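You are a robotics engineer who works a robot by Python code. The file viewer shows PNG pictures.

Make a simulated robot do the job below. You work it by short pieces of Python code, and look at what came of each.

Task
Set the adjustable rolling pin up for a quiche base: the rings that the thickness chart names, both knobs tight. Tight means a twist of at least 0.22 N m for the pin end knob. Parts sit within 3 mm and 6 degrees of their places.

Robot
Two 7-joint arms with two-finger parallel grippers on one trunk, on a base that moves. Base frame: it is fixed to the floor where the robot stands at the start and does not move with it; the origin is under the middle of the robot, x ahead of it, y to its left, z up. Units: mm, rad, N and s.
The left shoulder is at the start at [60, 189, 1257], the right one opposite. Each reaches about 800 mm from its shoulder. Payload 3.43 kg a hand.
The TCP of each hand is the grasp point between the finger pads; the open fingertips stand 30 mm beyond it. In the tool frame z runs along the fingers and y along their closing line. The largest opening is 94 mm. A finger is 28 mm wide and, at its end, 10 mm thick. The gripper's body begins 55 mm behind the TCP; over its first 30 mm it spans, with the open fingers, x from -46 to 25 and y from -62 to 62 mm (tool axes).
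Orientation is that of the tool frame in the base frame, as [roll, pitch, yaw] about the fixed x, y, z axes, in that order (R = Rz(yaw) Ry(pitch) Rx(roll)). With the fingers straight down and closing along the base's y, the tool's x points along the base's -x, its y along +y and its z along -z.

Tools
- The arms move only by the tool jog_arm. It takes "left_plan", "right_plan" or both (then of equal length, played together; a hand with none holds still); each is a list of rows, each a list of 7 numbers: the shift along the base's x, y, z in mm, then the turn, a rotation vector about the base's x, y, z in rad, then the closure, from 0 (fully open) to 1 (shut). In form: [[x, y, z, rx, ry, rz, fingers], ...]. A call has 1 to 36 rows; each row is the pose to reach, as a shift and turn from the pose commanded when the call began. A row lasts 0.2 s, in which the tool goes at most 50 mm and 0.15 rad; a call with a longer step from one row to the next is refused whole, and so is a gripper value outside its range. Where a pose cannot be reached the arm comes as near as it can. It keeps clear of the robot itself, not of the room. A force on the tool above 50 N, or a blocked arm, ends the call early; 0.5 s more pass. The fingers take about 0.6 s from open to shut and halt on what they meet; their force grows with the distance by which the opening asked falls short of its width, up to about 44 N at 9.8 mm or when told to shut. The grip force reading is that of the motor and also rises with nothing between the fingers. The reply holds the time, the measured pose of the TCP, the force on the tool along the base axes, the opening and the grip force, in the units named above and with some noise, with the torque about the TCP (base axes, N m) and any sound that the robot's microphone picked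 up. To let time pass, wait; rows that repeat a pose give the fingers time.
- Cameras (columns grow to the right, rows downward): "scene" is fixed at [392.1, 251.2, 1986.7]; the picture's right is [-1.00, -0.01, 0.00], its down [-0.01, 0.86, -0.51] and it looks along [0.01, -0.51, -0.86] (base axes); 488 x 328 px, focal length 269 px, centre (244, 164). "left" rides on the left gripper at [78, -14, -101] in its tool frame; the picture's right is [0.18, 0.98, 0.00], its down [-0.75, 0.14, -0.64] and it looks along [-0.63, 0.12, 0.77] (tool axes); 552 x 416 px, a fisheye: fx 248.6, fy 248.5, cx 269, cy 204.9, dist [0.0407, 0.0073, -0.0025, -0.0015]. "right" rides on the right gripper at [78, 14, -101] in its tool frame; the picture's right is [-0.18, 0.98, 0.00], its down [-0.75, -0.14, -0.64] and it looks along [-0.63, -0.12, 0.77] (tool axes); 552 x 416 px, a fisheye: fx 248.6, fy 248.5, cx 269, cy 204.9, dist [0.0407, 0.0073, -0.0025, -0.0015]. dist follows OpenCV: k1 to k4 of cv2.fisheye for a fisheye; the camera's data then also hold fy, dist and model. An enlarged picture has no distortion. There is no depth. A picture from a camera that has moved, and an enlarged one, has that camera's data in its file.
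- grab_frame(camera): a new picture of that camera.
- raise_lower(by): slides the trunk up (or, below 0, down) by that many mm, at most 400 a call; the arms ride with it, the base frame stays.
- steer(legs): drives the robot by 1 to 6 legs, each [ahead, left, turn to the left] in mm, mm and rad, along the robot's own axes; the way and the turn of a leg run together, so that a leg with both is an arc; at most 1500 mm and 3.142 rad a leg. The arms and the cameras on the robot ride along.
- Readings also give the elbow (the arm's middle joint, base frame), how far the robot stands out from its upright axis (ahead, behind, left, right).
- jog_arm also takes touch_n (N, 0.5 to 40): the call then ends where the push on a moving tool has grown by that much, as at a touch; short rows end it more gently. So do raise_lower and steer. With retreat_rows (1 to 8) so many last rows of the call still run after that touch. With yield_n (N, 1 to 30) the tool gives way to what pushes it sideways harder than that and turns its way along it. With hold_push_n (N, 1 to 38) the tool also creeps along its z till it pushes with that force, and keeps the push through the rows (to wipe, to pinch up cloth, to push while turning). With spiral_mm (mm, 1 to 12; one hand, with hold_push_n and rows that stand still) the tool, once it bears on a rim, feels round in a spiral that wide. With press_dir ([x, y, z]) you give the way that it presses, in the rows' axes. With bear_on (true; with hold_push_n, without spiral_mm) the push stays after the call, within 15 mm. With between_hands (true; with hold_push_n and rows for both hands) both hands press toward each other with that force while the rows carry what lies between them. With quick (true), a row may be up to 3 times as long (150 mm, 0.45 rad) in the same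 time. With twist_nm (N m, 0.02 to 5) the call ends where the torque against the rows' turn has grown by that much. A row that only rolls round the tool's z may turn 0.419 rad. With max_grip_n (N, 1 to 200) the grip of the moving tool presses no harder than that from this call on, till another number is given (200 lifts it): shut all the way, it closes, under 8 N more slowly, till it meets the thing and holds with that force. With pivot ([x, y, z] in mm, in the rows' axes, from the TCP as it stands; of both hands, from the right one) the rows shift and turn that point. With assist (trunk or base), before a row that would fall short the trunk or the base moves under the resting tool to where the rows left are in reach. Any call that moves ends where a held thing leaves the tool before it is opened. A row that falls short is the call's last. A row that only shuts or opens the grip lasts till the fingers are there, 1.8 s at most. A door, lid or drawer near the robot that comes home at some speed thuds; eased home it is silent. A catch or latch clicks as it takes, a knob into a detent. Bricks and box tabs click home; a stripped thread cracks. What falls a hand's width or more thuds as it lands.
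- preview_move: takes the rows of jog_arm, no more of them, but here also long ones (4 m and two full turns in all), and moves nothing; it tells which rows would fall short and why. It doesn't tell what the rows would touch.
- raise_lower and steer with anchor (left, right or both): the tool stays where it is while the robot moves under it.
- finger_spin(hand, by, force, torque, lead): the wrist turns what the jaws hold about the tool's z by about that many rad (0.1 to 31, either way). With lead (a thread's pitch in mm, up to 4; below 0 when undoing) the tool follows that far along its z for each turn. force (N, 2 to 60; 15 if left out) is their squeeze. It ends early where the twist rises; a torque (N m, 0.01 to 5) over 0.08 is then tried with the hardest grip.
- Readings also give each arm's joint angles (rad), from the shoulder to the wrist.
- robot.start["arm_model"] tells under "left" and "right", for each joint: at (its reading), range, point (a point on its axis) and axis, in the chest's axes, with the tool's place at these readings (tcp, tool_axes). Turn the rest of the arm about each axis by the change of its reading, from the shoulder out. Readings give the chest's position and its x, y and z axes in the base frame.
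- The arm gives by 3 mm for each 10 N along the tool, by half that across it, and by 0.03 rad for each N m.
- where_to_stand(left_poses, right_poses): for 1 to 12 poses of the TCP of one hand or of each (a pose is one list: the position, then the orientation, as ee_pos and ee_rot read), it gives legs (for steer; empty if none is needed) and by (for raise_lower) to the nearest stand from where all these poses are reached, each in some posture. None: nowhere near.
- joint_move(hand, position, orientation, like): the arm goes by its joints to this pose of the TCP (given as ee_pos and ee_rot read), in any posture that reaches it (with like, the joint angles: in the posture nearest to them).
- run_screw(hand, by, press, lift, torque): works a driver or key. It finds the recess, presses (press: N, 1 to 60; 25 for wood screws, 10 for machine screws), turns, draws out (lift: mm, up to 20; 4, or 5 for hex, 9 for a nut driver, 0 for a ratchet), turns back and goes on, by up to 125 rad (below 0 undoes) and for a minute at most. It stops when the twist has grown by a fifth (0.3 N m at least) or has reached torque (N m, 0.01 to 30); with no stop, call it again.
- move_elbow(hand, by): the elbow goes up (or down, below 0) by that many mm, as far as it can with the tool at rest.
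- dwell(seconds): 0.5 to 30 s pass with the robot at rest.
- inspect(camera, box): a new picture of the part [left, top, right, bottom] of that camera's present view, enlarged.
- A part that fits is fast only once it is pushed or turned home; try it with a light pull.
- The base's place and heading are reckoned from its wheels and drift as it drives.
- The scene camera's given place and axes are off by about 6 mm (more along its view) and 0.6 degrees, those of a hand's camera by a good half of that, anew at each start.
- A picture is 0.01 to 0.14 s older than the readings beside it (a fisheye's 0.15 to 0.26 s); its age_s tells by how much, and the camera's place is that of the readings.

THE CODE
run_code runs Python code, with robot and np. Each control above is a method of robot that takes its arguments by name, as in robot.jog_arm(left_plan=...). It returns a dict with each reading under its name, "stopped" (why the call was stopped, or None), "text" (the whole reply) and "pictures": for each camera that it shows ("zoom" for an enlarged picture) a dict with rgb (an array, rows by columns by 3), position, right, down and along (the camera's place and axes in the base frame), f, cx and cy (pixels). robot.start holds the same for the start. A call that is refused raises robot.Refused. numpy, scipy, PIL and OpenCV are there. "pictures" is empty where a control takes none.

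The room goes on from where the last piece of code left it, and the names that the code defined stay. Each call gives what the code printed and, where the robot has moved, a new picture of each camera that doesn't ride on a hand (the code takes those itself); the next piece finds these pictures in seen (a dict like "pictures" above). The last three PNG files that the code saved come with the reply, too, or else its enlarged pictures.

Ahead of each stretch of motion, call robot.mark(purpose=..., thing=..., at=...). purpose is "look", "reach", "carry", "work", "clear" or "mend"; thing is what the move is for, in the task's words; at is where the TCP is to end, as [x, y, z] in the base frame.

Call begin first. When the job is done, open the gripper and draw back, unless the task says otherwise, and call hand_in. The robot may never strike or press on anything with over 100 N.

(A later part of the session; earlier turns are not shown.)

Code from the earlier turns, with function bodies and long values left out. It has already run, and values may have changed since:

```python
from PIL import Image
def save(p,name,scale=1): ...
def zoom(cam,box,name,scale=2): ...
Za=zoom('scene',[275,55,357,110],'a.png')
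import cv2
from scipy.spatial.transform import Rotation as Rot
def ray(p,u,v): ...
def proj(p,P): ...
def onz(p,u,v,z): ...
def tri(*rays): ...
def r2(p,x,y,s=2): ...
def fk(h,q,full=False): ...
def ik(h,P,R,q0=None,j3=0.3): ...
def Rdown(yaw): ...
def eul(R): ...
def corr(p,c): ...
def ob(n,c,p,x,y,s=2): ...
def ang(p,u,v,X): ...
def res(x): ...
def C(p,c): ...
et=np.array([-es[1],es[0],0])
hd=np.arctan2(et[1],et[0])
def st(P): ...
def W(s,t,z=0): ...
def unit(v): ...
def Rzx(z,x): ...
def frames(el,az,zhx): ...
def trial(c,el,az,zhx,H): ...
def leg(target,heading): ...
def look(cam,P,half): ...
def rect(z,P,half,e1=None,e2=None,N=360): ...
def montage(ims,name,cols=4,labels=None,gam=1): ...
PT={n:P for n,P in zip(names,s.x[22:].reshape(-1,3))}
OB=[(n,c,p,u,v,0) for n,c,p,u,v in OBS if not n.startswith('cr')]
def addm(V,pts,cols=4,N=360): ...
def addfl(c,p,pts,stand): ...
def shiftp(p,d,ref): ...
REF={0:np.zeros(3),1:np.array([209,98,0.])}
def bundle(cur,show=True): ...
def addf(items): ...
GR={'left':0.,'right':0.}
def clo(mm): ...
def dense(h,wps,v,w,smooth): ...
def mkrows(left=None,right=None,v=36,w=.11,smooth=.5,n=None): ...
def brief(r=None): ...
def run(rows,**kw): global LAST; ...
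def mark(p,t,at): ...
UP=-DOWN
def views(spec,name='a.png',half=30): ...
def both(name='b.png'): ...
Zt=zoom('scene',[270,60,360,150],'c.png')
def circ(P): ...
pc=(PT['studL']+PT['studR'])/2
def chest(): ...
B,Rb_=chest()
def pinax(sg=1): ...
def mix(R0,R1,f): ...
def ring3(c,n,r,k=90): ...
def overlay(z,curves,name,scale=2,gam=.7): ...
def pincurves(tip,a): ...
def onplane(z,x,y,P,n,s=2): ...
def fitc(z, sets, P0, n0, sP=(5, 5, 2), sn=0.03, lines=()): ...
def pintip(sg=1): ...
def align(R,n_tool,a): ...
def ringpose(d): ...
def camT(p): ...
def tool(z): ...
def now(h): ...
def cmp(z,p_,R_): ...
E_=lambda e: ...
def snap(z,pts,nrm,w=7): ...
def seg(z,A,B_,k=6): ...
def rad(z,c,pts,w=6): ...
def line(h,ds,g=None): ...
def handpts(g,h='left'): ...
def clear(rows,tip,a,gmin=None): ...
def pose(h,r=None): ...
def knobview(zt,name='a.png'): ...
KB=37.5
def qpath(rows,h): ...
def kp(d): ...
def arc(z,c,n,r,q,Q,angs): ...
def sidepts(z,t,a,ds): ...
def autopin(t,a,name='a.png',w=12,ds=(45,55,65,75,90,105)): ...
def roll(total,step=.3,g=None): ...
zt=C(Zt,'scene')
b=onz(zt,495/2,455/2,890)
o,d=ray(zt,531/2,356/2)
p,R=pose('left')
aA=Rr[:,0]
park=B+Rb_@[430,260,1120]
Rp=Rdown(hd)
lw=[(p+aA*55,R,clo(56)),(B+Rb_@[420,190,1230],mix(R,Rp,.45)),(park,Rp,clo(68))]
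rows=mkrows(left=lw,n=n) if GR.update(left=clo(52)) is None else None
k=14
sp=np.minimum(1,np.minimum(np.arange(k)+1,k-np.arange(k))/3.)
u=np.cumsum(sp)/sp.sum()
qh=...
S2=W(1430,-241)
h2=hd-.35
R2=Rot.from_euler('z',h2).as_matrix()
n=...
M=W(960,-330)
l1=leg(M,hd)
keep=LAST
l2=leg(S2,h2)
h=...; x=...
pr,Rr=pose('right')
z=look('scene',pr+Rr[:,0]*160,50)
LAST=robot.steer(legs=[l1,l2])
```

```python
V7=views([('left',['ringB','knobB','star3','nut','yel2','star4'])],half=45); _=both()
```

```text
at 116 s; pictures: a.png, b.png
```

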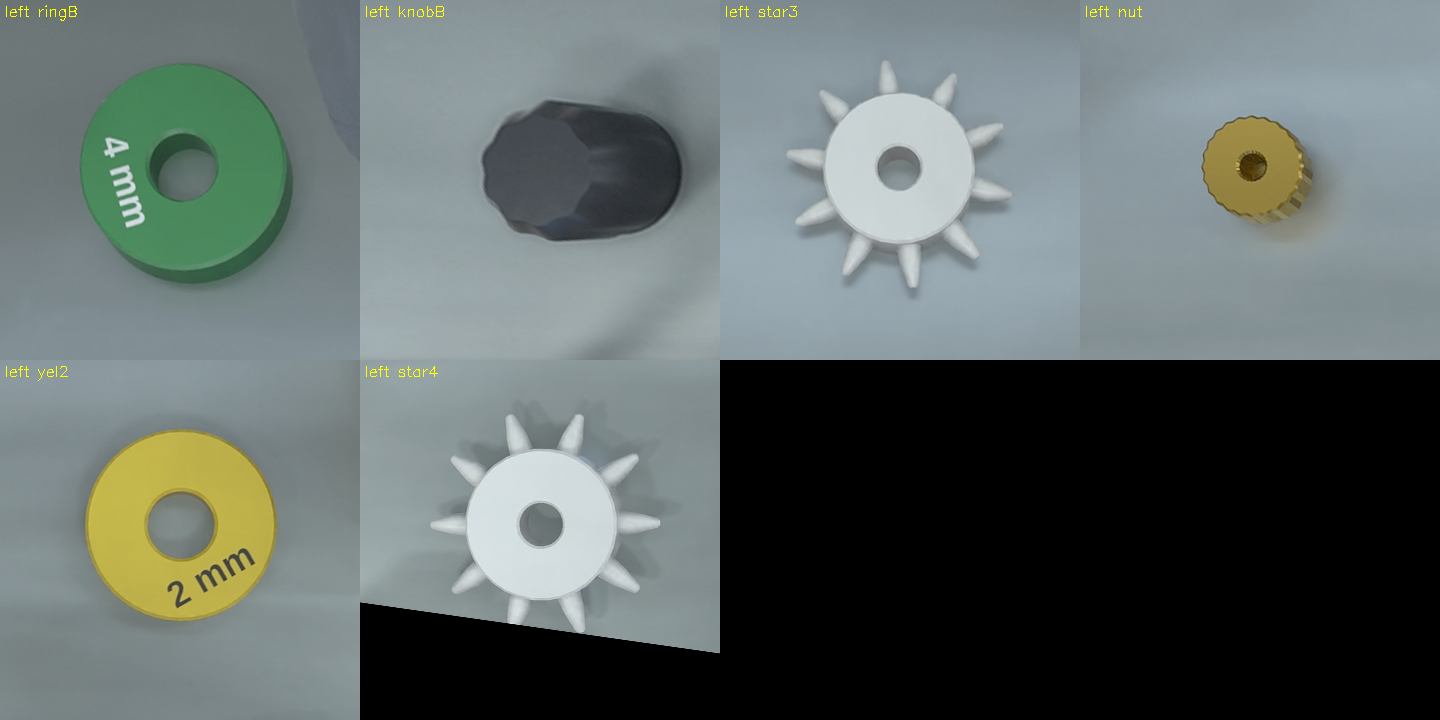

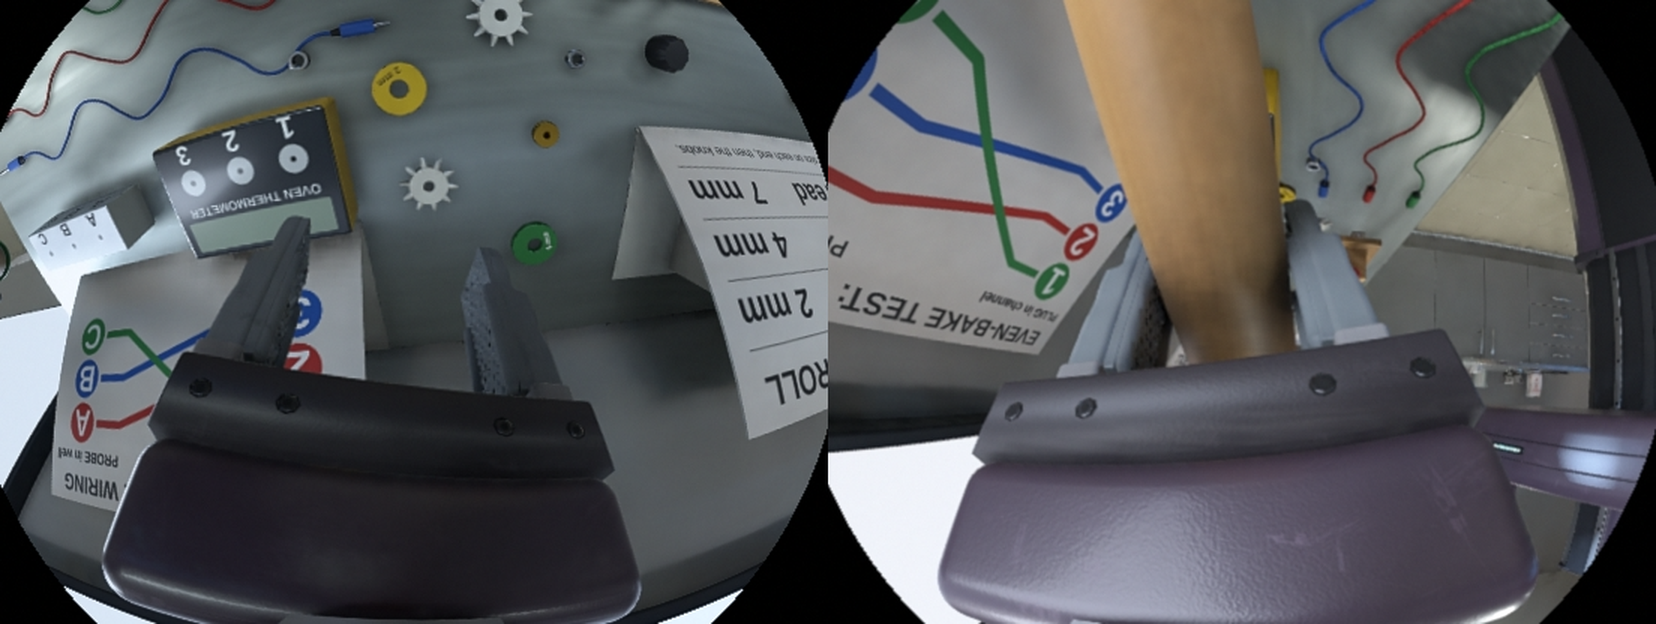

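```python
def loc(V,x,y,zz):
    addm(V,[(x,y)]); o=OB.pop(); return onz(C(o[2],o[1]),o[3],o[4],zz)
PT['ringB']=loc(V7,183,166,877.5); PT['knobB']=loc(V7,537,169,899.8); print(st(PT['ringB']),st(PT['knobB']))
addm(V7,[(183,166)]); oB1=OB.pop()
B,Rb_=chest(); RB=Rdown(hd-.25)
rows=mkrows(left=[(PT['ringB']+[0,0,62],RB,clo(68))]); r=robot.preview_move(**rows); print(r['text']); qpath(rows,'left')
if r['text'].startswith('every row'):
    mark('reach','4 mm ring',np.r_[PT['ringB'][:2],900]); run(rows)
```

```text
[1189.742  394.383  877.5  ] [1058.972  189.534  899.8  ]
every row is in reach
[ 0.202  0.465  0.4    1.757  0.001  0.526 -0.195] 0.0
[ 0.321  0.699  0.4    1.549  0.     0.498 -0.286] 0.0
[ 0.43   0.981  0.4    1.199  0.001  0.563 -0.364] 0.0
[ 0.49   1.205  0.4    0.852  0.002  0.684 -0.403] 0.0
[ 0.49   1.205  0.4    0.852  0.002  0.684 -0.403] 0.0
t 118.9 stopped: None {"left joints allow a turn about the tool's z of": [2.618, -3.316]}
  left [99.0, -994.7, 939.9] [3.142, 0.001, 2.07] F [0.9, 0.1, -1.9] T [-0.03, -0.02, -0.02] open 68.6 0.1 q [0.494, 1.25, 0.264, 0.977, 0.003, 0.651, -0.412]
  right [-361.3, -1178.6, 1088.5] [-2.827, 0.65, -2.187] F [-0.8, -0.1, -3.6] T [0.03, -0.02, -0.02] open 48.3 43.8 q [0.033, 0.527, 0.901, 1.07, 0.922, 0.96, -2.71]
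at 119 s; pictures: scene
```

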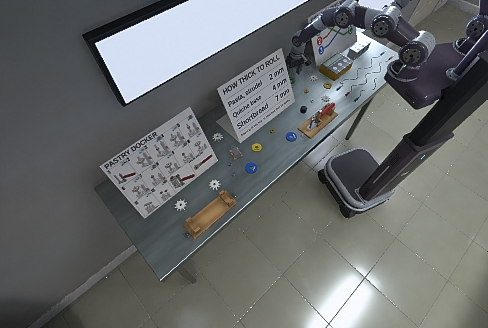

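```python
V8=views([('left',['ringB','star3','nut'])],half=32); _=both(); print(pose('left')[0])
```

```text
[  99.556 -994.337  939.488]
at 119 s; pictures: a.png, b.png
```

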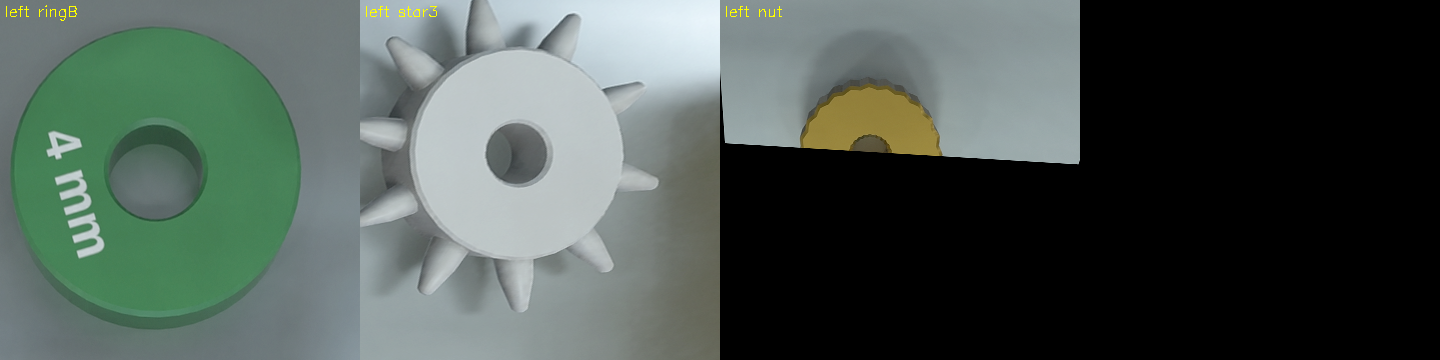

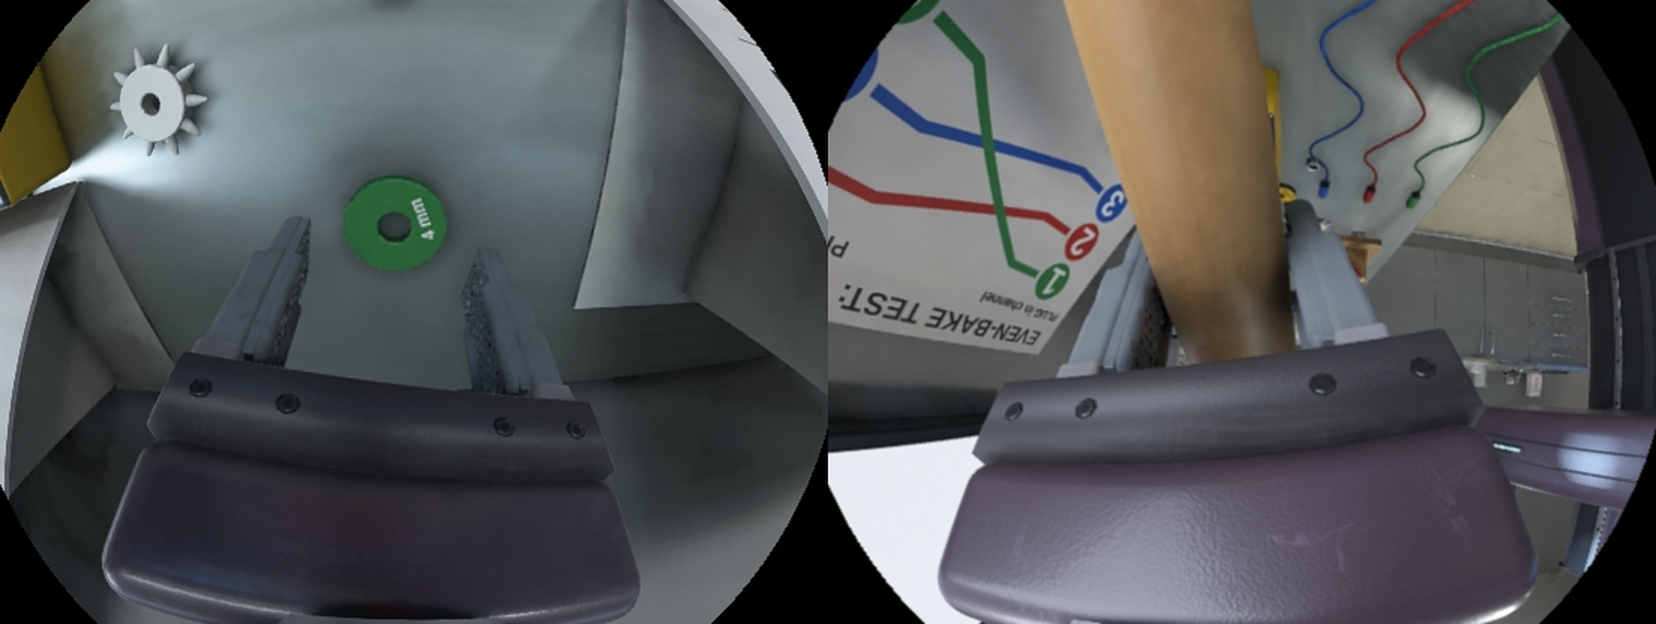

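```python
rg=loc(V8,156,170,877.5); dB=rg-PT['ringB']; print(dB); PT['knobB']=PT['knobB']+dB
tg=np.r_[rg[:2],900.0]
rows=mkrows(left=[(tg,RB,clo(66))],v=20); print(robot.preview_move(**rows)['text'])
run(rows,touch_n=5)
```

```text
[4.329 1.619 0.   ]
every row is in reach
t 121.0 stopped: None {"left joints allow a turn about the tool's z of": [2.618, -3.316]}
  left [100.3, -995.3, 901.2] [3.136, 0.001, 2.078] F [-0.2, 0.1, 0.7] T [0.01, 0.01, 0.0] open 65.7 0.1 q [0.492, 1.388, 0.236, 0.869, -0.005, 0.646, -0.394]
  right [-361.3, -1178.7, 1088.5] [-2.827, 0.65, -2.187] F [1.1, 0.0, -3.6] T [0.09, -0.06, 0.02] open 48.3 43.9 q [0.033, 0.525, 0.901, 1.07, 0.922, 0.958, -2.712]
at 121 s; pictures: scene
```

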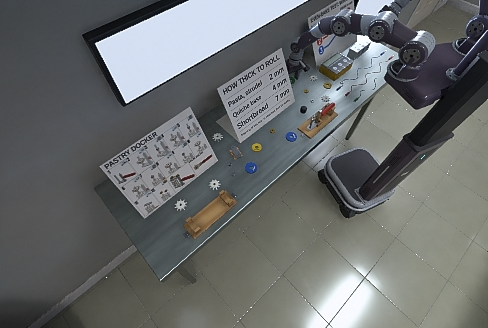

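```python
p,R=pose('left'); print(p); z=look('left',p+R@[0,0,23],40)
im,_=rect(z,p+R@[0,0,p[2]-876.7],40,R[:,1],-R[:,0],N=800); cv2.circle(im,(400,400),260,(255,0,0),1); cv2.circle(im,(400,400),92,(255,0,0),1); Image.fromarray(im).save('a.png')
```

```text
[ 100.776 -995.483  901.085]
at 121 s; pictures: a.png
```

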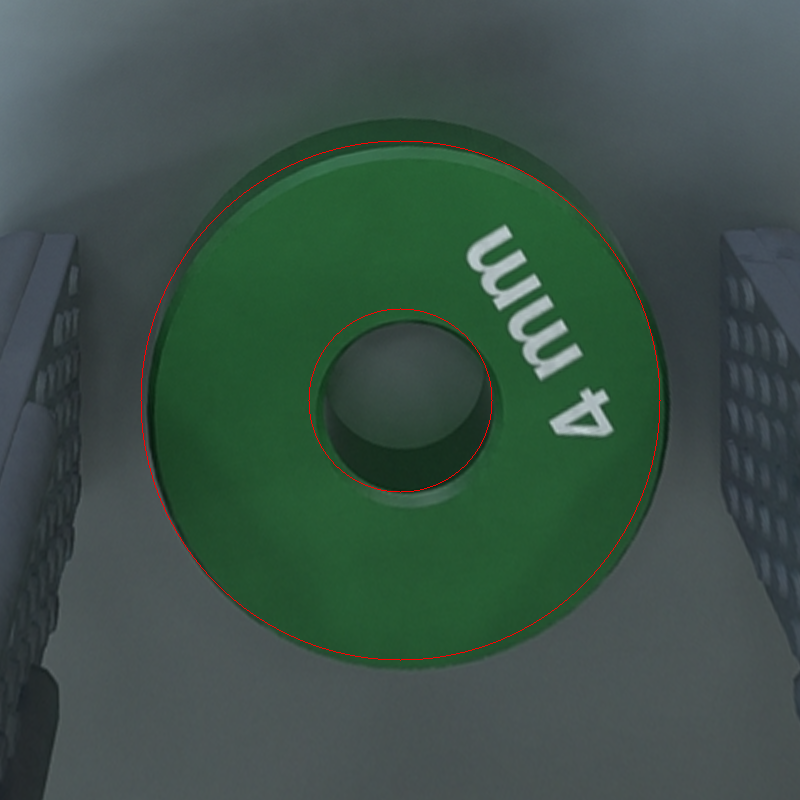

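```python
run({'left_plan':[[0,0,0,0,0,0,1.0]]})
assert 46<LAST['left_opening']<56
pr,Rr=pose('right'); aB=-Rr@unit([1,0,.007]); tipB=pr+aB*168
RLw=Rzx(-aB,Rb_@[-1,0,0]); so=tipB+aB*(30+40)-24*RLw[:,0]
p,R=pose('left')
rows=mkrows(left=[(p+[0,0,70]-10*et,R),(B+Rb_@[440,200,1190],mix(R,RLw,.75)),(so,RLw)])
r=robot.preview_move(**rows); cl=clear(rows,tipB,aB); print(r['text'],cl)
def envclear(rows,h='left'):
    p,R=pose(h); out=[]
    G=[W(s_,265+f*155,870+f*260) for s_ in np.arange(660,1091,15) for f in np.linspace(0,1,20)]+[W(s_,352+f*155,870+f*280) for s_ in np.arange(1380,1700,15) for f in np.linspace(0,1,20)]
    G+=[W(s_,t_,z_) for s_ in (975,1034) for t_ in (72,88) for z_ in range(880,1001,15)]+[W(s_,80,960) for s_ in range(1040,1180,15)]+[W(s_,t_,925) for s_ in range(1375,1530,15) for t_ in range(222,340,15)]
    G=np.array(G)
    for r in rows[h+'_plan']:
        HP=np.r_[handpts(r[6],h),[[45*np.cos(t),45*np.sin(t),z] for t in np.arange(0,6.2,.7) for z in (-130,-170,-210,-250)]]
        X=p+r[:3]+HP@(Rot.from_rotvec(r[3:6]).as_matrix()@R).T
        out.append(round(float(np.min(np.linalg.norm(X[:,None]-G[None],axis=2)))))
    return out
ec=envclear(rows); print(ec)
if r['text'].startswith('every row') and min(cl)>20 and min(ec)>25:
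    mark('carry','4 mm ring',so); run(rows)
```

```text
t 122.3 stopped: None {'left_mean force': [-0.15, 0.03, 0.05], 'right_mean force': [0.23, -0.05, -4.38], "left joints allow a turn about the tool's z of": [2.618, -3.316]}
  left [100.4, -994.8, 901.0] [-3.14, 0.0, 2.078] F [0.6, -0.1, -1.4] T [0.03, -0.02, -0.03] open 50.6 44.2 q [0.494, 1.389, 0.234, 0.867, 0.002, 0.648, -0.401]
  right [-361.4, -1178.6, 1088.5] [-2.827, 0.65, -2.187] F [0.5, 0.0, -3.7] T [0.07, -0.05, 0.03] open 48.3 43.3 q [0.033, 0.525, 0.901, 1.07, 0.922, 0.958, -2.712]
every row is in reach [347, 339, 323, 299, 273, 249, 225, 200, 179, 161, 149, 122, 93, 65, 47, 42, 40]
[55, 47, 43, 56, 77, 98, 118, 130, 142, 155, 172, 194, 217, 234, 251, 264, 271]
t 126.2 stopped: None {"left joints allow a turn about the tool's z of": [1.92, -4.363]}
  left [-236.3, -1043.8, 1239.9] [-2.259, 0.278, 2.311] F [1.3, 0.5, 0.8] T [0.03, 0.0, -0.01] open 50.6 44.1 q [0.187, -0.099, 0.728, 1.981, 1.484, 0.84, -1.239]
  right [-362.7, -1179.1, 1088.8] [-2.827, 0.652, -2.187] F [0.3, -0.1, -4.1] T [0.08, -0.02, 0.03] open 48.3 44.1 q [0.033, 0.531, 0.899, 1.066, 0.92, 0.96, -2.709]
at 126 s; pictures: scene
```

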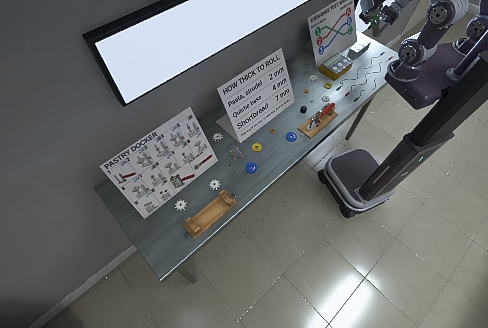

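```python
pr,Rr=pose('right'); aB=-Rr@unit([1,0,.007]); tipB=pr+aB*168
q,Q=pose('left'); zp=look('left',q+Q@[18,0,50],50)
overlay(zp,pincurves(tipB,aB)+[ring3(q+Q@[0,0,23.7],Q[:,2],26)],'a.png')
```

```text
at 126 s; pictures: a.png
```

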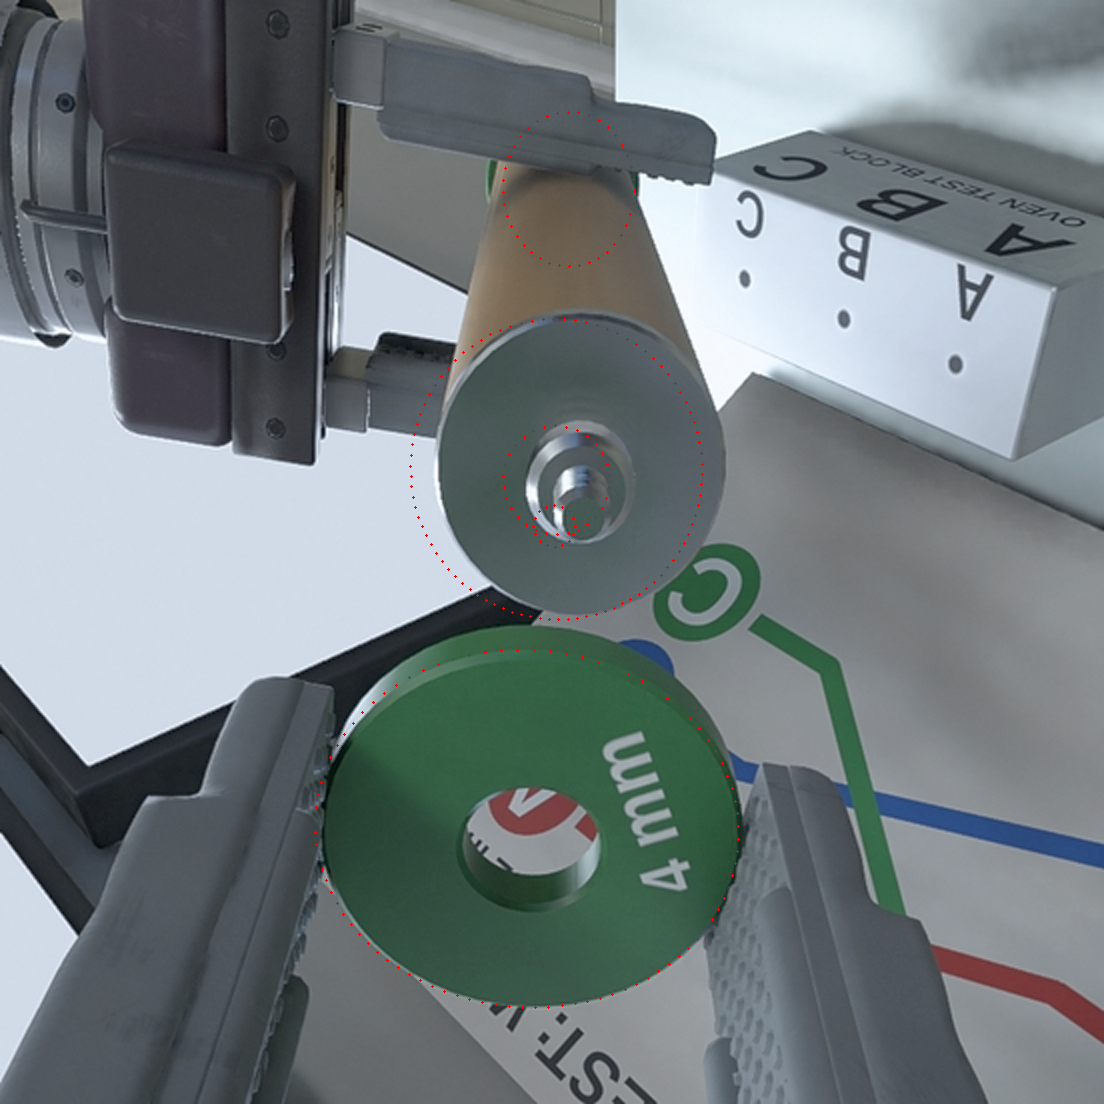

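```python
tip,ax=fitc(zp,[(0,0,[(582,518)]),(-19.3,22,rad(zp,np.array([580,465.]),[(436,465),(452,535),(505,593),(580,615),(655,593),(708,535),(725,465)],5))],tipB,aB,sP=(8,8,3),lines=[(22,seg(zp,(492,210),(448,380))+seg(zp,(638,208),(710,392)))],sn=.02)
rc,rn=fitc(zp,[(0.7,26,rad(zp,np.array([530,830.]),[(530,1006),(430,985),(360,930),(630,989),(695,937)],5)+[(530,650)]),(7.3,26,rad(zp,np.array([530,830.]),[(530,626),(430,649),(630,651),(700,711)],5)),(0,9.2,[(456,849),(605,849),(530,912),(530,787)])],q+Q@[0,0,23],Q[:,2],sn=.015)
rc_t=Q.T@(rc-q); rn_t=Q.T@rn; print('tip',Q.T@(tip-q),Q.T@ax,Rr.T@(tip-pr),Rr.T@ax,'ring',rc_t,rn_t)
Rt=align(Q,rn_t,ax)
mark('carry','4 mm ring',ringpose(-11))
run(mkrows(left=[(ringpose(27),Rt),(ringpose(2),Rt)],v=16,smooth=.5))
```

```text
res [-0.9  0.1  0.6 -2.8 -1.8  1.1  0.3  1.  -0.2 -0.2 -3.7  3.   1.9  1.2
  1.2  0.8  0.1  0.1 -0.2 -0.2 -0.3 -0.2]
res [ 0.3  0.2 -1.1 -0.5 -0.2  0.1  0.8 -0.1  0.1  0.2  0.2 -0.4  0.9 -0.8]
tip [25.552  1.973 68.984] [ 0.005  0.018 -1.   ] [-167.535    1.514    2.614] [-1.     0.008  0.01 ] ring [ 0.01   0.436 23.225] [0.004 0.004 1.   ]
t 128.6 stopped: None {"left joints allow a turn about the tool's z of": [1.745, -4.538]}
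  left [-271.9, -1052.7, 1205.7] [-2.233, 0.282, 2.321] F [-0.1, -0.4, 0.2] T [0.04, 0.01, 0.0] open 50.6 43.8 q [0.063, -0.066, 0.841, 1.972, 1.742, 0.808, -1.44]
  right [-362.8, -1179.0, 1088.9] [-2.827, 0.652, -2.187] F [0.7, -0.9, -4.4] T [0.06, -0.01, -0.02] open 48.3 43.5 q [0.033, 0.532, 0.899, 1.066, 0.92, 0.96, -2.71]
at 129 s; pictures: scene
```

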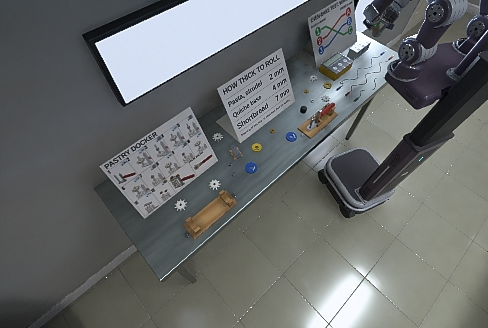

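```python
q,Q=pose('left'); zg=look('left',q+Q@[0,0,24],30); overlay(zg,[ring3(tip,ax,2.9,16),ring3(q+Q@rc_t,Q@rn_t,9.2,30)],'a.png'); print(Q.T@(tip-q))
```

```text
[-0.114  1.307 25.825]
at 129 s; pictures: a.png
```

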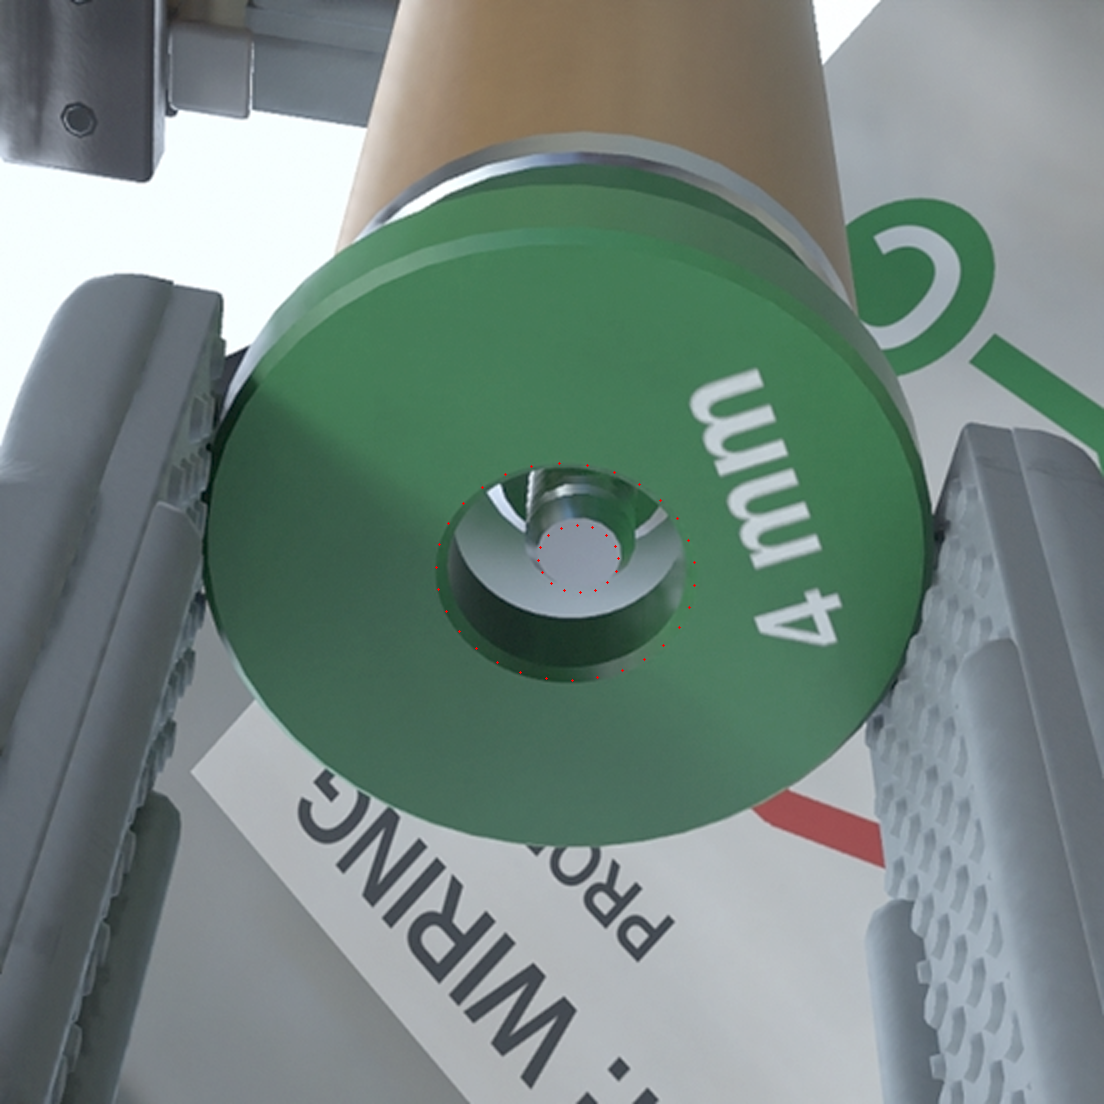

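```python
t3,a3=fitc(zg,[(0,0,[(580,555)]),(-20,22,[(590,152)])],tip,ax,sP=(5,5,3),lines=[(22,seg(zg,(397,8),(338,245))+seg(zg,(814,8),(855,295)))],sn=.02)
off=Q.T@(t3-q)-rc_t; print(off,Q.T@a3)
assert np.linalg.norm(off[:2])<2.5
lat=Q@[off[0],off[1],0]
run(line('left',[lat*min(1,d/4)-a3*d for d in (3,6,9,11.5,13.5,15.5,17.5,19)]),touch_n=6)
```

```text
res [-0.6  0.6 -0.1 -1.3 -0.   0.1  0.3  0.2  0.4  0.5  0.1  0.1  0.2  0.2
  0.4  0.5]
[0.003 0.937 2.756] [-0.022 -0.002 -1.   ]
t 130.7 stopped: stopped in row 8 (left hand): the force on the tool changed by as much as was asked; the commanded pose now lies on the row's line, as far along as the tool got {"left joints allow a turn about the tool's z of": [1.745, -4.712], 'stopped in row 8 (left hand)': "the force on the tool changed by as much as was asked; the commanded pose now lies on the row's line, as far along as the tool got"}
  left [-276.9, -1062.1, 1194.6] [-2.233, 0.282, 2.321] F [-1.0, 0.0, 0.8] T [-0.02, 0.03, -0.05] open 50.6 44.5 q [0.028, -0.037, 0.869, 1.93, 1.791, 0.801, -1.466]
  right [-363.2, -1179.5, 1088.8] [-2.829, 0.648, -2.191] F [0.8, 0.2, -4.9] T [0.02, 0.12, -0.08] open 48.3 43.7 q [0.035, 0.534, 0.899, 1.065, 0.918, 0.956, -2.709]
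at 131 s; pictures: scene
```

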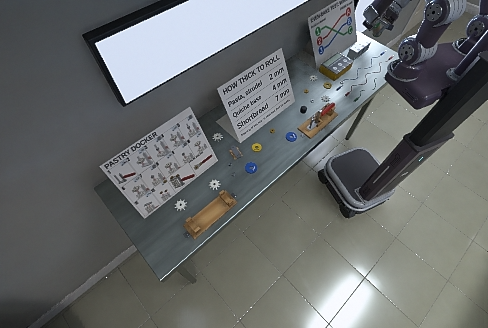

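```python
q2,Q2=pose('left'); print(Q.T@(q2-q))
zg2=look('left',q2+Q2@[0,0,24],30); overlay(zg2,[],'a.png')
im,_=rect(V7[1][1],PT['knobB']-dB,25,N=600); Image.fromarray((255*(im/255.)**.5).astype(np.uint8)).save('b.png')
z=look('scene',PT['knobB'],120); save(z,'c.png',2)
```

```text
[ 0.469  1.717 14.788]
at 131 s; pictures: a.png, b.png, c.png
```

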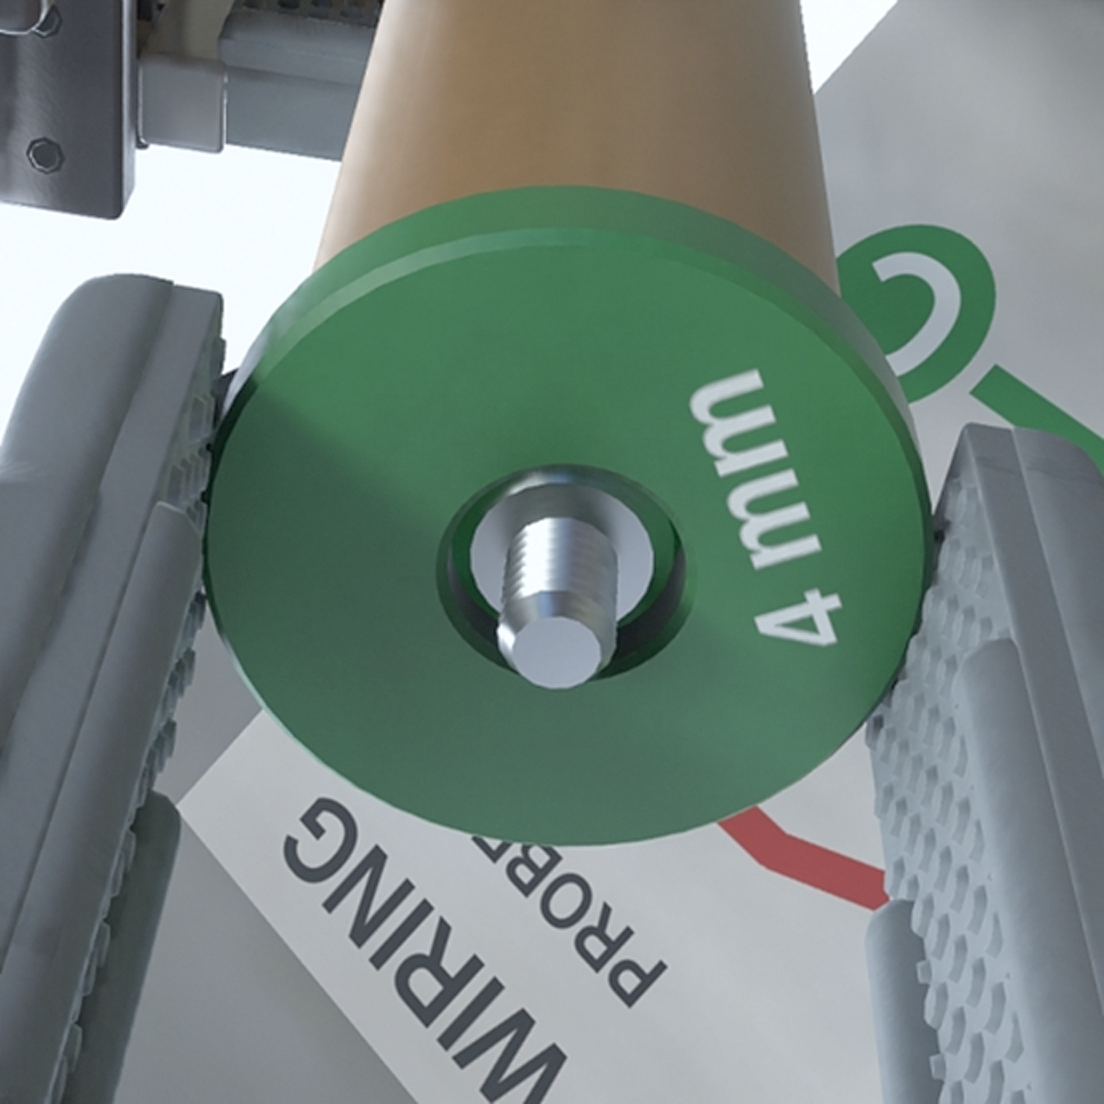

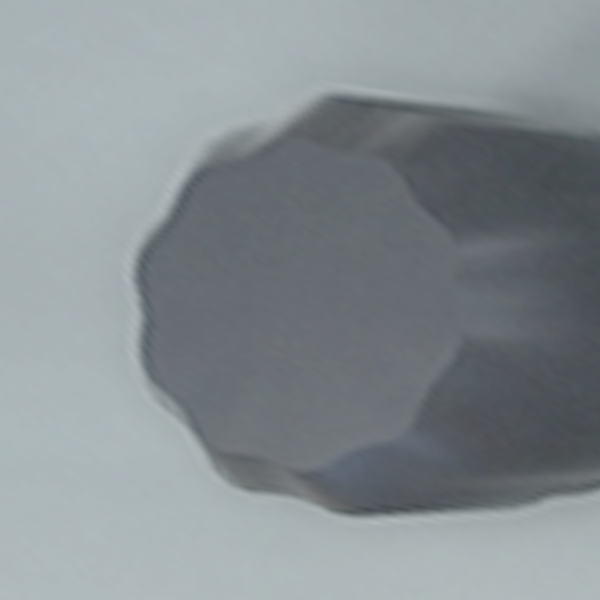

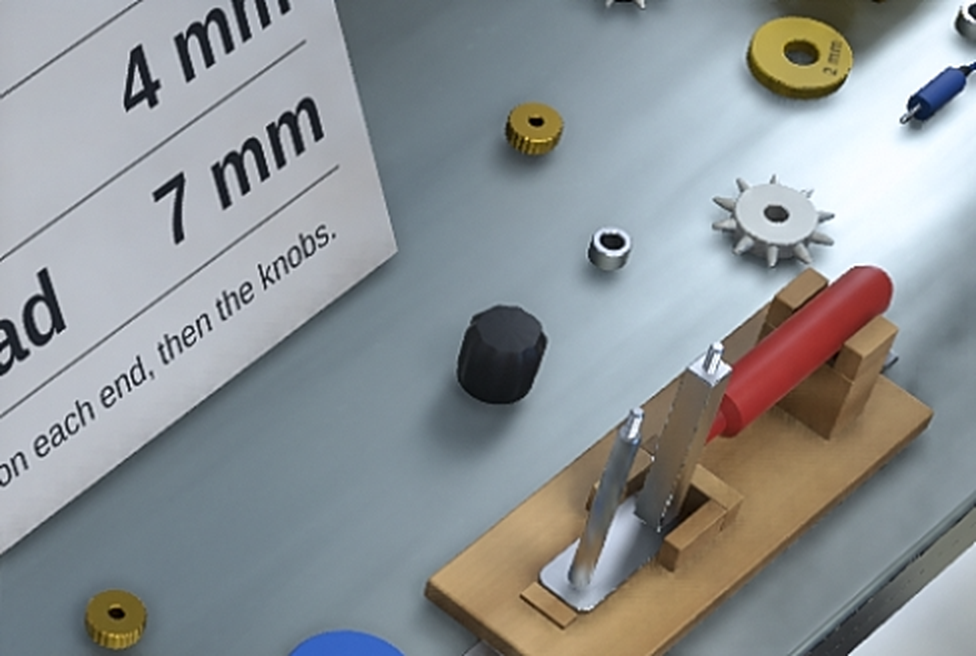

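```python
tipB,axB=fitc(zg2,[(0,0,[(557,652)])],q2+Q2@[0,0,13],a3,sP=(5,5,5),lines=[(22,seg(zg2,(378,8),(316,260))+seg(zg2,(801,8),(837,284)))],sn=.02); print(Q2.T@(tipB-q2),Q2.T@axB)
RK=Rdown(hd+np.radians(110)); hk=PT['knobB']+[0,0,58]
p,R=pose('left')
GR['left']=clo(66)
rows=mkrows(left=[(p+axB*50,R),(B+Rb_@[400,240,1180],mix(R,RK,.45)),(hk+[0,0,95],mix(R,RK,.97)),(hk,RK,clo(52))],w=.13,smooth=.6)
GR['left']=1.
r=robot.preview_move(**rows); cl=clear(rows,tipB,axB); ec=envclear(rows); print(r['text'],cl,ec); qpath(rows,'left')
if r['text'].startswith('every row') and min(cl[2:])>12 and min(ec)>25:
    mark('clear','4 mm ring',p+axB*50)
    run({'left_plan':[[0,0,0,0,0,0,clo(66)]]})
    mark('reach','pin end knob',np.r_[hk[:2],907]); run(rows)
```

```text
res [ 0.   0.  -0.  -0.1 -0.1  0.   0.   0.   0.1 -0.1  0.  -0.  -0.1 -0.
  0.1]
[ 0.481  0.035 13.228] [-0.018 -0.    -1.   ]
every row is in reach [7, 17, 36, 44, 51, 59, 73, 91, 112, 136, 165, 175, 188, 205, 227, 253, 278, 305, 332, 344, 348, 352, 354] [224, 236, 243, 239, 233, 227, 222, 217, 214, 212, 210, 210, 185, 164, 148, 131, 115, 93, 71, 63, 55, 38, 32]
[ 0.057  0.241  0.4    2.241  1.867  0.838 -1.615] 0.0
[ 0.232  0.123  0.4    2.305  1.72   0.793 -1.413] 0.0
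[ 0.334  0.116  0.4    2.302  1.715  0.646 -1.146] 0.0
[ 0.417  0.139  0.4    2.244  1.601  0.479 -0.77 ] 0.0
[ 0.612  0.234  0.4    2.216  1.452  0.353 -0.504] 0.0
[0.804 0.385 0.4   2.093 1.007 0.242 0.06 ] 0.0
[0.951 0.581 0.4   1.866 0.188 0.267 1.027] 0.0
[0.957 0.857 0.4   1.714 0.025 0.168 1.27 ] 0.0
[0.955 0.894 0.4   1.692 0.005 0.156 1.299] 0.0
t 131.3 stopped: None {'left_mean force': [-0.14, 0.03, 0.09], 'right_mean force': [0.28, -0.31, -4.84], "left joints allow a turn about the tool's z of": [1.745, -4.712]}
  left [-276.4, -1062.6, 1194.7] [-2.233, 0.282, 2.321] F [0.4, 0.7, -0.1] T [-0.03, -0.01, 0.0] open 65.7 0.0 q [0.03, -0.033, 0.867, 1.93, 1.787, 0.799, -1.463]
  right [-362.7, -1179.6, 1088.9] [-2.827, 0.65, -2.188] F [0.0, -0.5, -4.1] T [0.03, 0.0, 0.0] open 48.3 43.5 q [0.035, 0.538, 0.897, 1.063, 0.918, 0.96, -2.71]
t 136.4 stopped: None {"left joints allow a turn about the tool's z of": [4.363, -1.745]}
  left [58.1, -758.2, 957.6] [3.138, -0.004, -2.041] F [-0.6, 0.3, 1.0] T [-0.02, 0.01, 0.01] open 53.7 0.3 q [0.953, 1.114, -0.023, 1.943, 0.016, 0.11, 1.288]
  right [-362.4, -1179.0, 1088.6] [-2.827, 0.649, -2.188] F [0.0, -0.4, -4.5] T [0.04, 0.02, -0.01] open 48.3 43.9 q [0.037, 0.534, 0.899, 1.063, 0.92, 0.96, -2.712]
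at 136 s; pictures: scene
```

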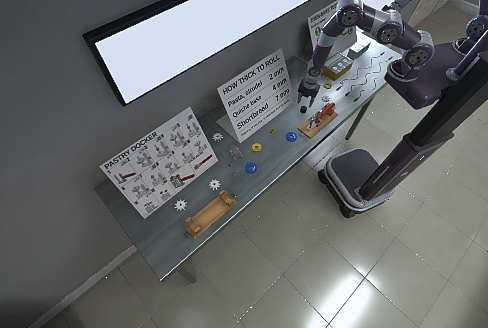

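```python
V9=views([('left',['knobB','star4','nut'])],half=32); _=both(); print(pose('left')[0],PT['knobB'])
```

```text
nut -13 is not a number from 0 to 416
[  59.504 -757.462  957.76 ] [  57.059 -755.837  899.8  ]
at 136 s; pictures: a.png, b.png
```

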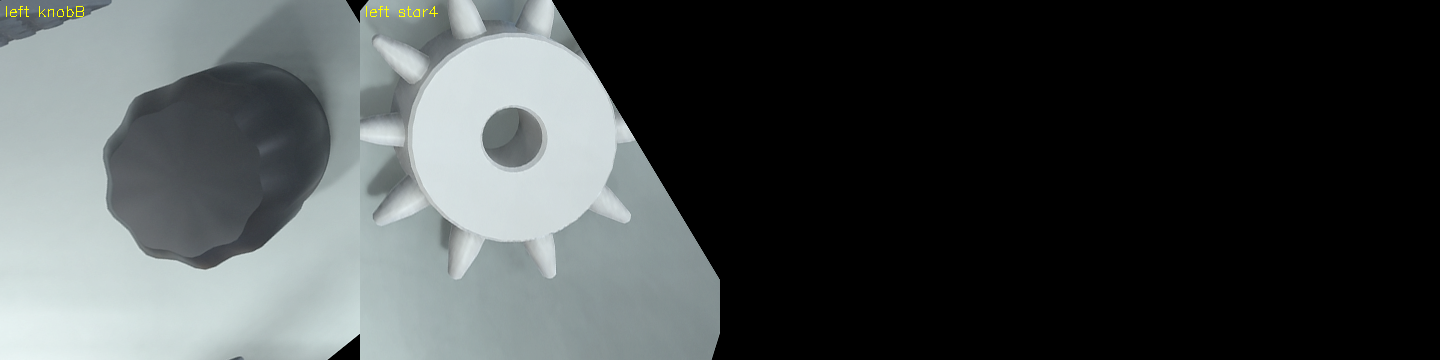

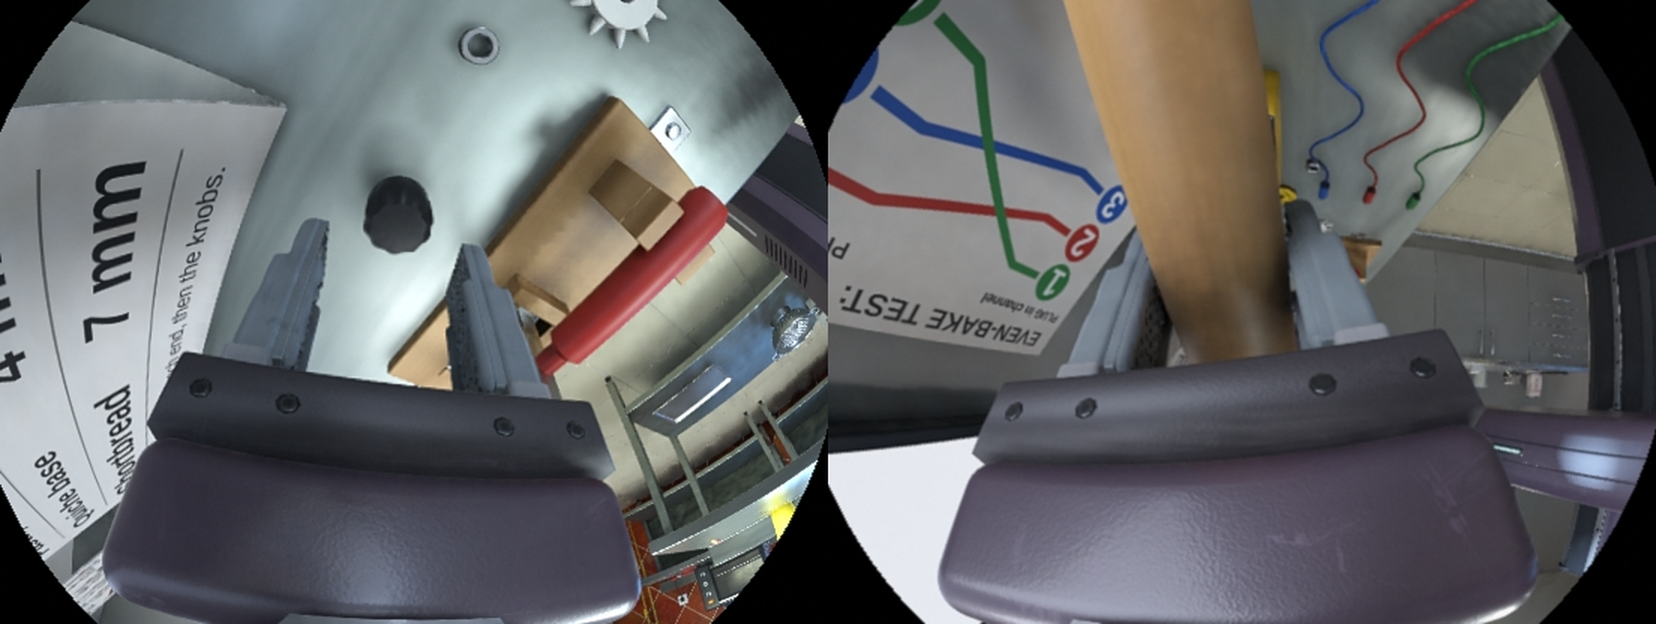

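```python
kn=loc(V9,187,179.5,899.8); p,R=pose('left'); print(kn,R.T@(kn-p))
tg=np.r_[kn[:2],907.0]
rows=mkrows(left=[(tg,RK,clo(48))],v=22); print(envclear(rows))
run(rows)
```

```text
[  56.212 -756.753  899.8  ] [ 0.746  3.207 57.964]
[33, 32, 31, 30, 30]
t 138.6 stopped: None {"left joints allow a turn about the tool's z of": [4.538, -1.745]}
  left [55.0, -756.9, 905.7] [-3.139, 0.003, -2.044] F [-0.5, 0.8, 0.3] T [-0.03, -0.01, 0.02] open 47.6 0.1 q [0.949, 1.248, 0.014, 1.84, -0.037, 0.037, 1.344]
  right [-362.3, -1179.0, 1088.6] [-2.827, 0.649, -2.188] F [0.1, 0.0, -5.0] T [0.06, 0.0, -0.01] open 48.3 43.8 q [0.035, 0.536, 0.899, 1.063, 0.918, 0.96, -2.712]
at 139 s; pictures: scene
```

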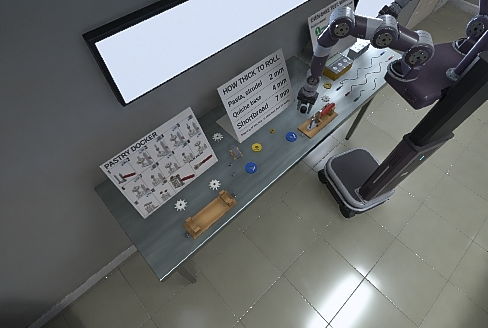

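```python
p,R=pose('left'); print(p); z=knobview(p[2]-899.8)
```

```text
[  54.302 -754.878  906.992]
at 139 s; pictures: a.png
```

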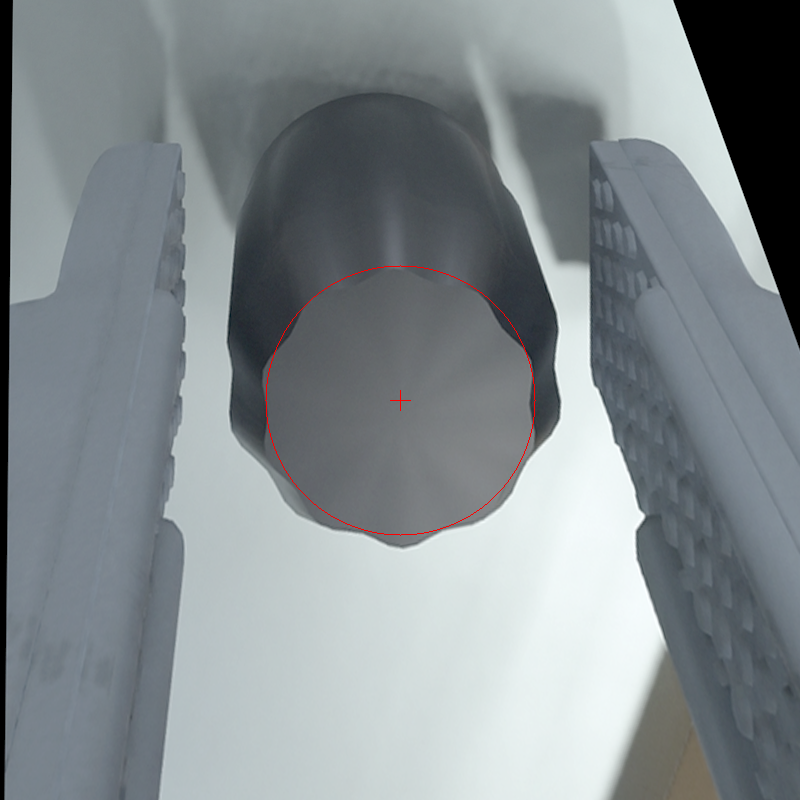

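```python
run({'left_plan':[[0,0,0,0,0,0,1.0]]})
assert 28<LAST['left_opening']<38
RKw=Rzx(-axB,Rb_@[-1,0,0])@Rot.from_euler('z',-4.1).as_matrix()
p,R=pose('left')
rows=mkrows(left=[(p+[0,0,140],R),(B+Rb_@[410,230,1215],mix(R,RKw,.7)),(tipB+axB*(KB+50),RKw),(tipB+axB*(KB+10),RKw)],w=.125,smooth=.5)
r=robot.preview_move(**rows); cl=clear(rows,tipB,axB); ec=envclear(rows); print(r['text'],cl,ec)
qpath(rows,'left')
if r['text'].startswith('every row') and min(cl)>10 and min(ec)>22:
    mark('carry','pin end knob',tipB+axB*KB); run(rows)
```

```text
t 139.4 stopped: None {'left_mean force': [0.22, 0.07, -0.13], 'right_mean force': [-0.16, -0.16, -4.5], "left joints allow a turn about the tool's z of": [4.538, -1.745]}
  left [55.3, -757.1, 906.2] [3.14, 0.004, -2.039] F [0.2, 0.4, -0.3] T [-0.02, 0.04, 0.04] open 32.7 44.2 q [0.949, 1.246, 0.014, 1.838, -0.049, 0.042, 1.356]
  right [-362.2, -1179.0, 1088.6] [-2.827, 0.649, -2.188] F [-0.1, 0.1, -3.9] T [0.07, -0.01, 0.03] open 48.3 43.6 q [0.035, 0.536, 0.899, 1.063, 0.92, 0.96, -2.712]
left hand would fall short: row 15, 16, 17, 18, 19 (row 15: joint 6 at its end (1 is at the shoulder); short by 10.0 mm and 0.035 rad; another posture of the arm reaches the last pose; with assist the robot looks for a place from which the rows are in reach) [363, 356, 348, 344, 341, 331, 319, 311, 305, 285, 266, 250, 237, 216, 193, 170, 147, 127, 107, 91, 78, 66, 49, 29, 18] [29, 29, 43, 73, 90, 102, 120, 129, 134, 142, 151, 162, 174, 182, 190, 200, 209, 218, 227, 238, 251, 266, 272, 265, 260]
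[ 0.949  1.011  0.4    1.629 -0.02   0.101  1.329] 0.0
[ 0.949  0.717  0.4    1.79  -0.008  0.233  1.318] 0.0
[0.851 0.544 0.4   1.812 0.08  0.503 1.544] 0.0
[0.731 0.471 0.4   1.776 0.25  0.762 1.848] 0.0
[0.633 0.408 0.4   1.758 0.448 0.948 2.144] 0.0
[ 0.531  0.645 -0.214  2.155  0.715  0.96   2.383] 6.2
[ 0.439  0.556 -0.212  2.29   1.01   0.96   2.572] 1.9
[0.3   0.104 0.4   2.215 1.402 0.902 2.68 ] 0.0
[0.117 0.175 0.4   2.259 1.74  0.843 2.575] 0.0
[0.117 0.175 0.4   2.259 1.74  0.843 2.575] 0.0
at 139 s; pictures: scene
```

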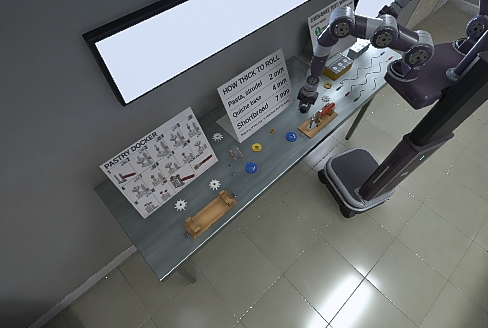

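```python
q,Q=pose('left'); print(Q.T@(tipB-q))
t5,a5,zk=autopin(tipB,axB,w=22)
z=knobview(7.1,'b.png')
```

```text
[ 431.975  161.432 -280.543]
res [-14.5  -5.7   0.4   3.8   3.9   0.3  -1.9   4.8   5.7   4.6   3.5   2.4
   0.7  -1.   -5.3  -3.9  -2.4  -0.9   1.3   3.6]
res [-2.4 -1.3 -0.4  0.2  0.4  0.2 -0.2  0.3  2.   1.6  1.1  0.7  0.  -0.6
 -1.4 -1.  -0.5 -0.   0.7  1.4]
tip in tool [ 433.421  159.142 -272.359] [-0.854 -0.116 -0.507]
at 139 s; pictures: a.png, b.png
```

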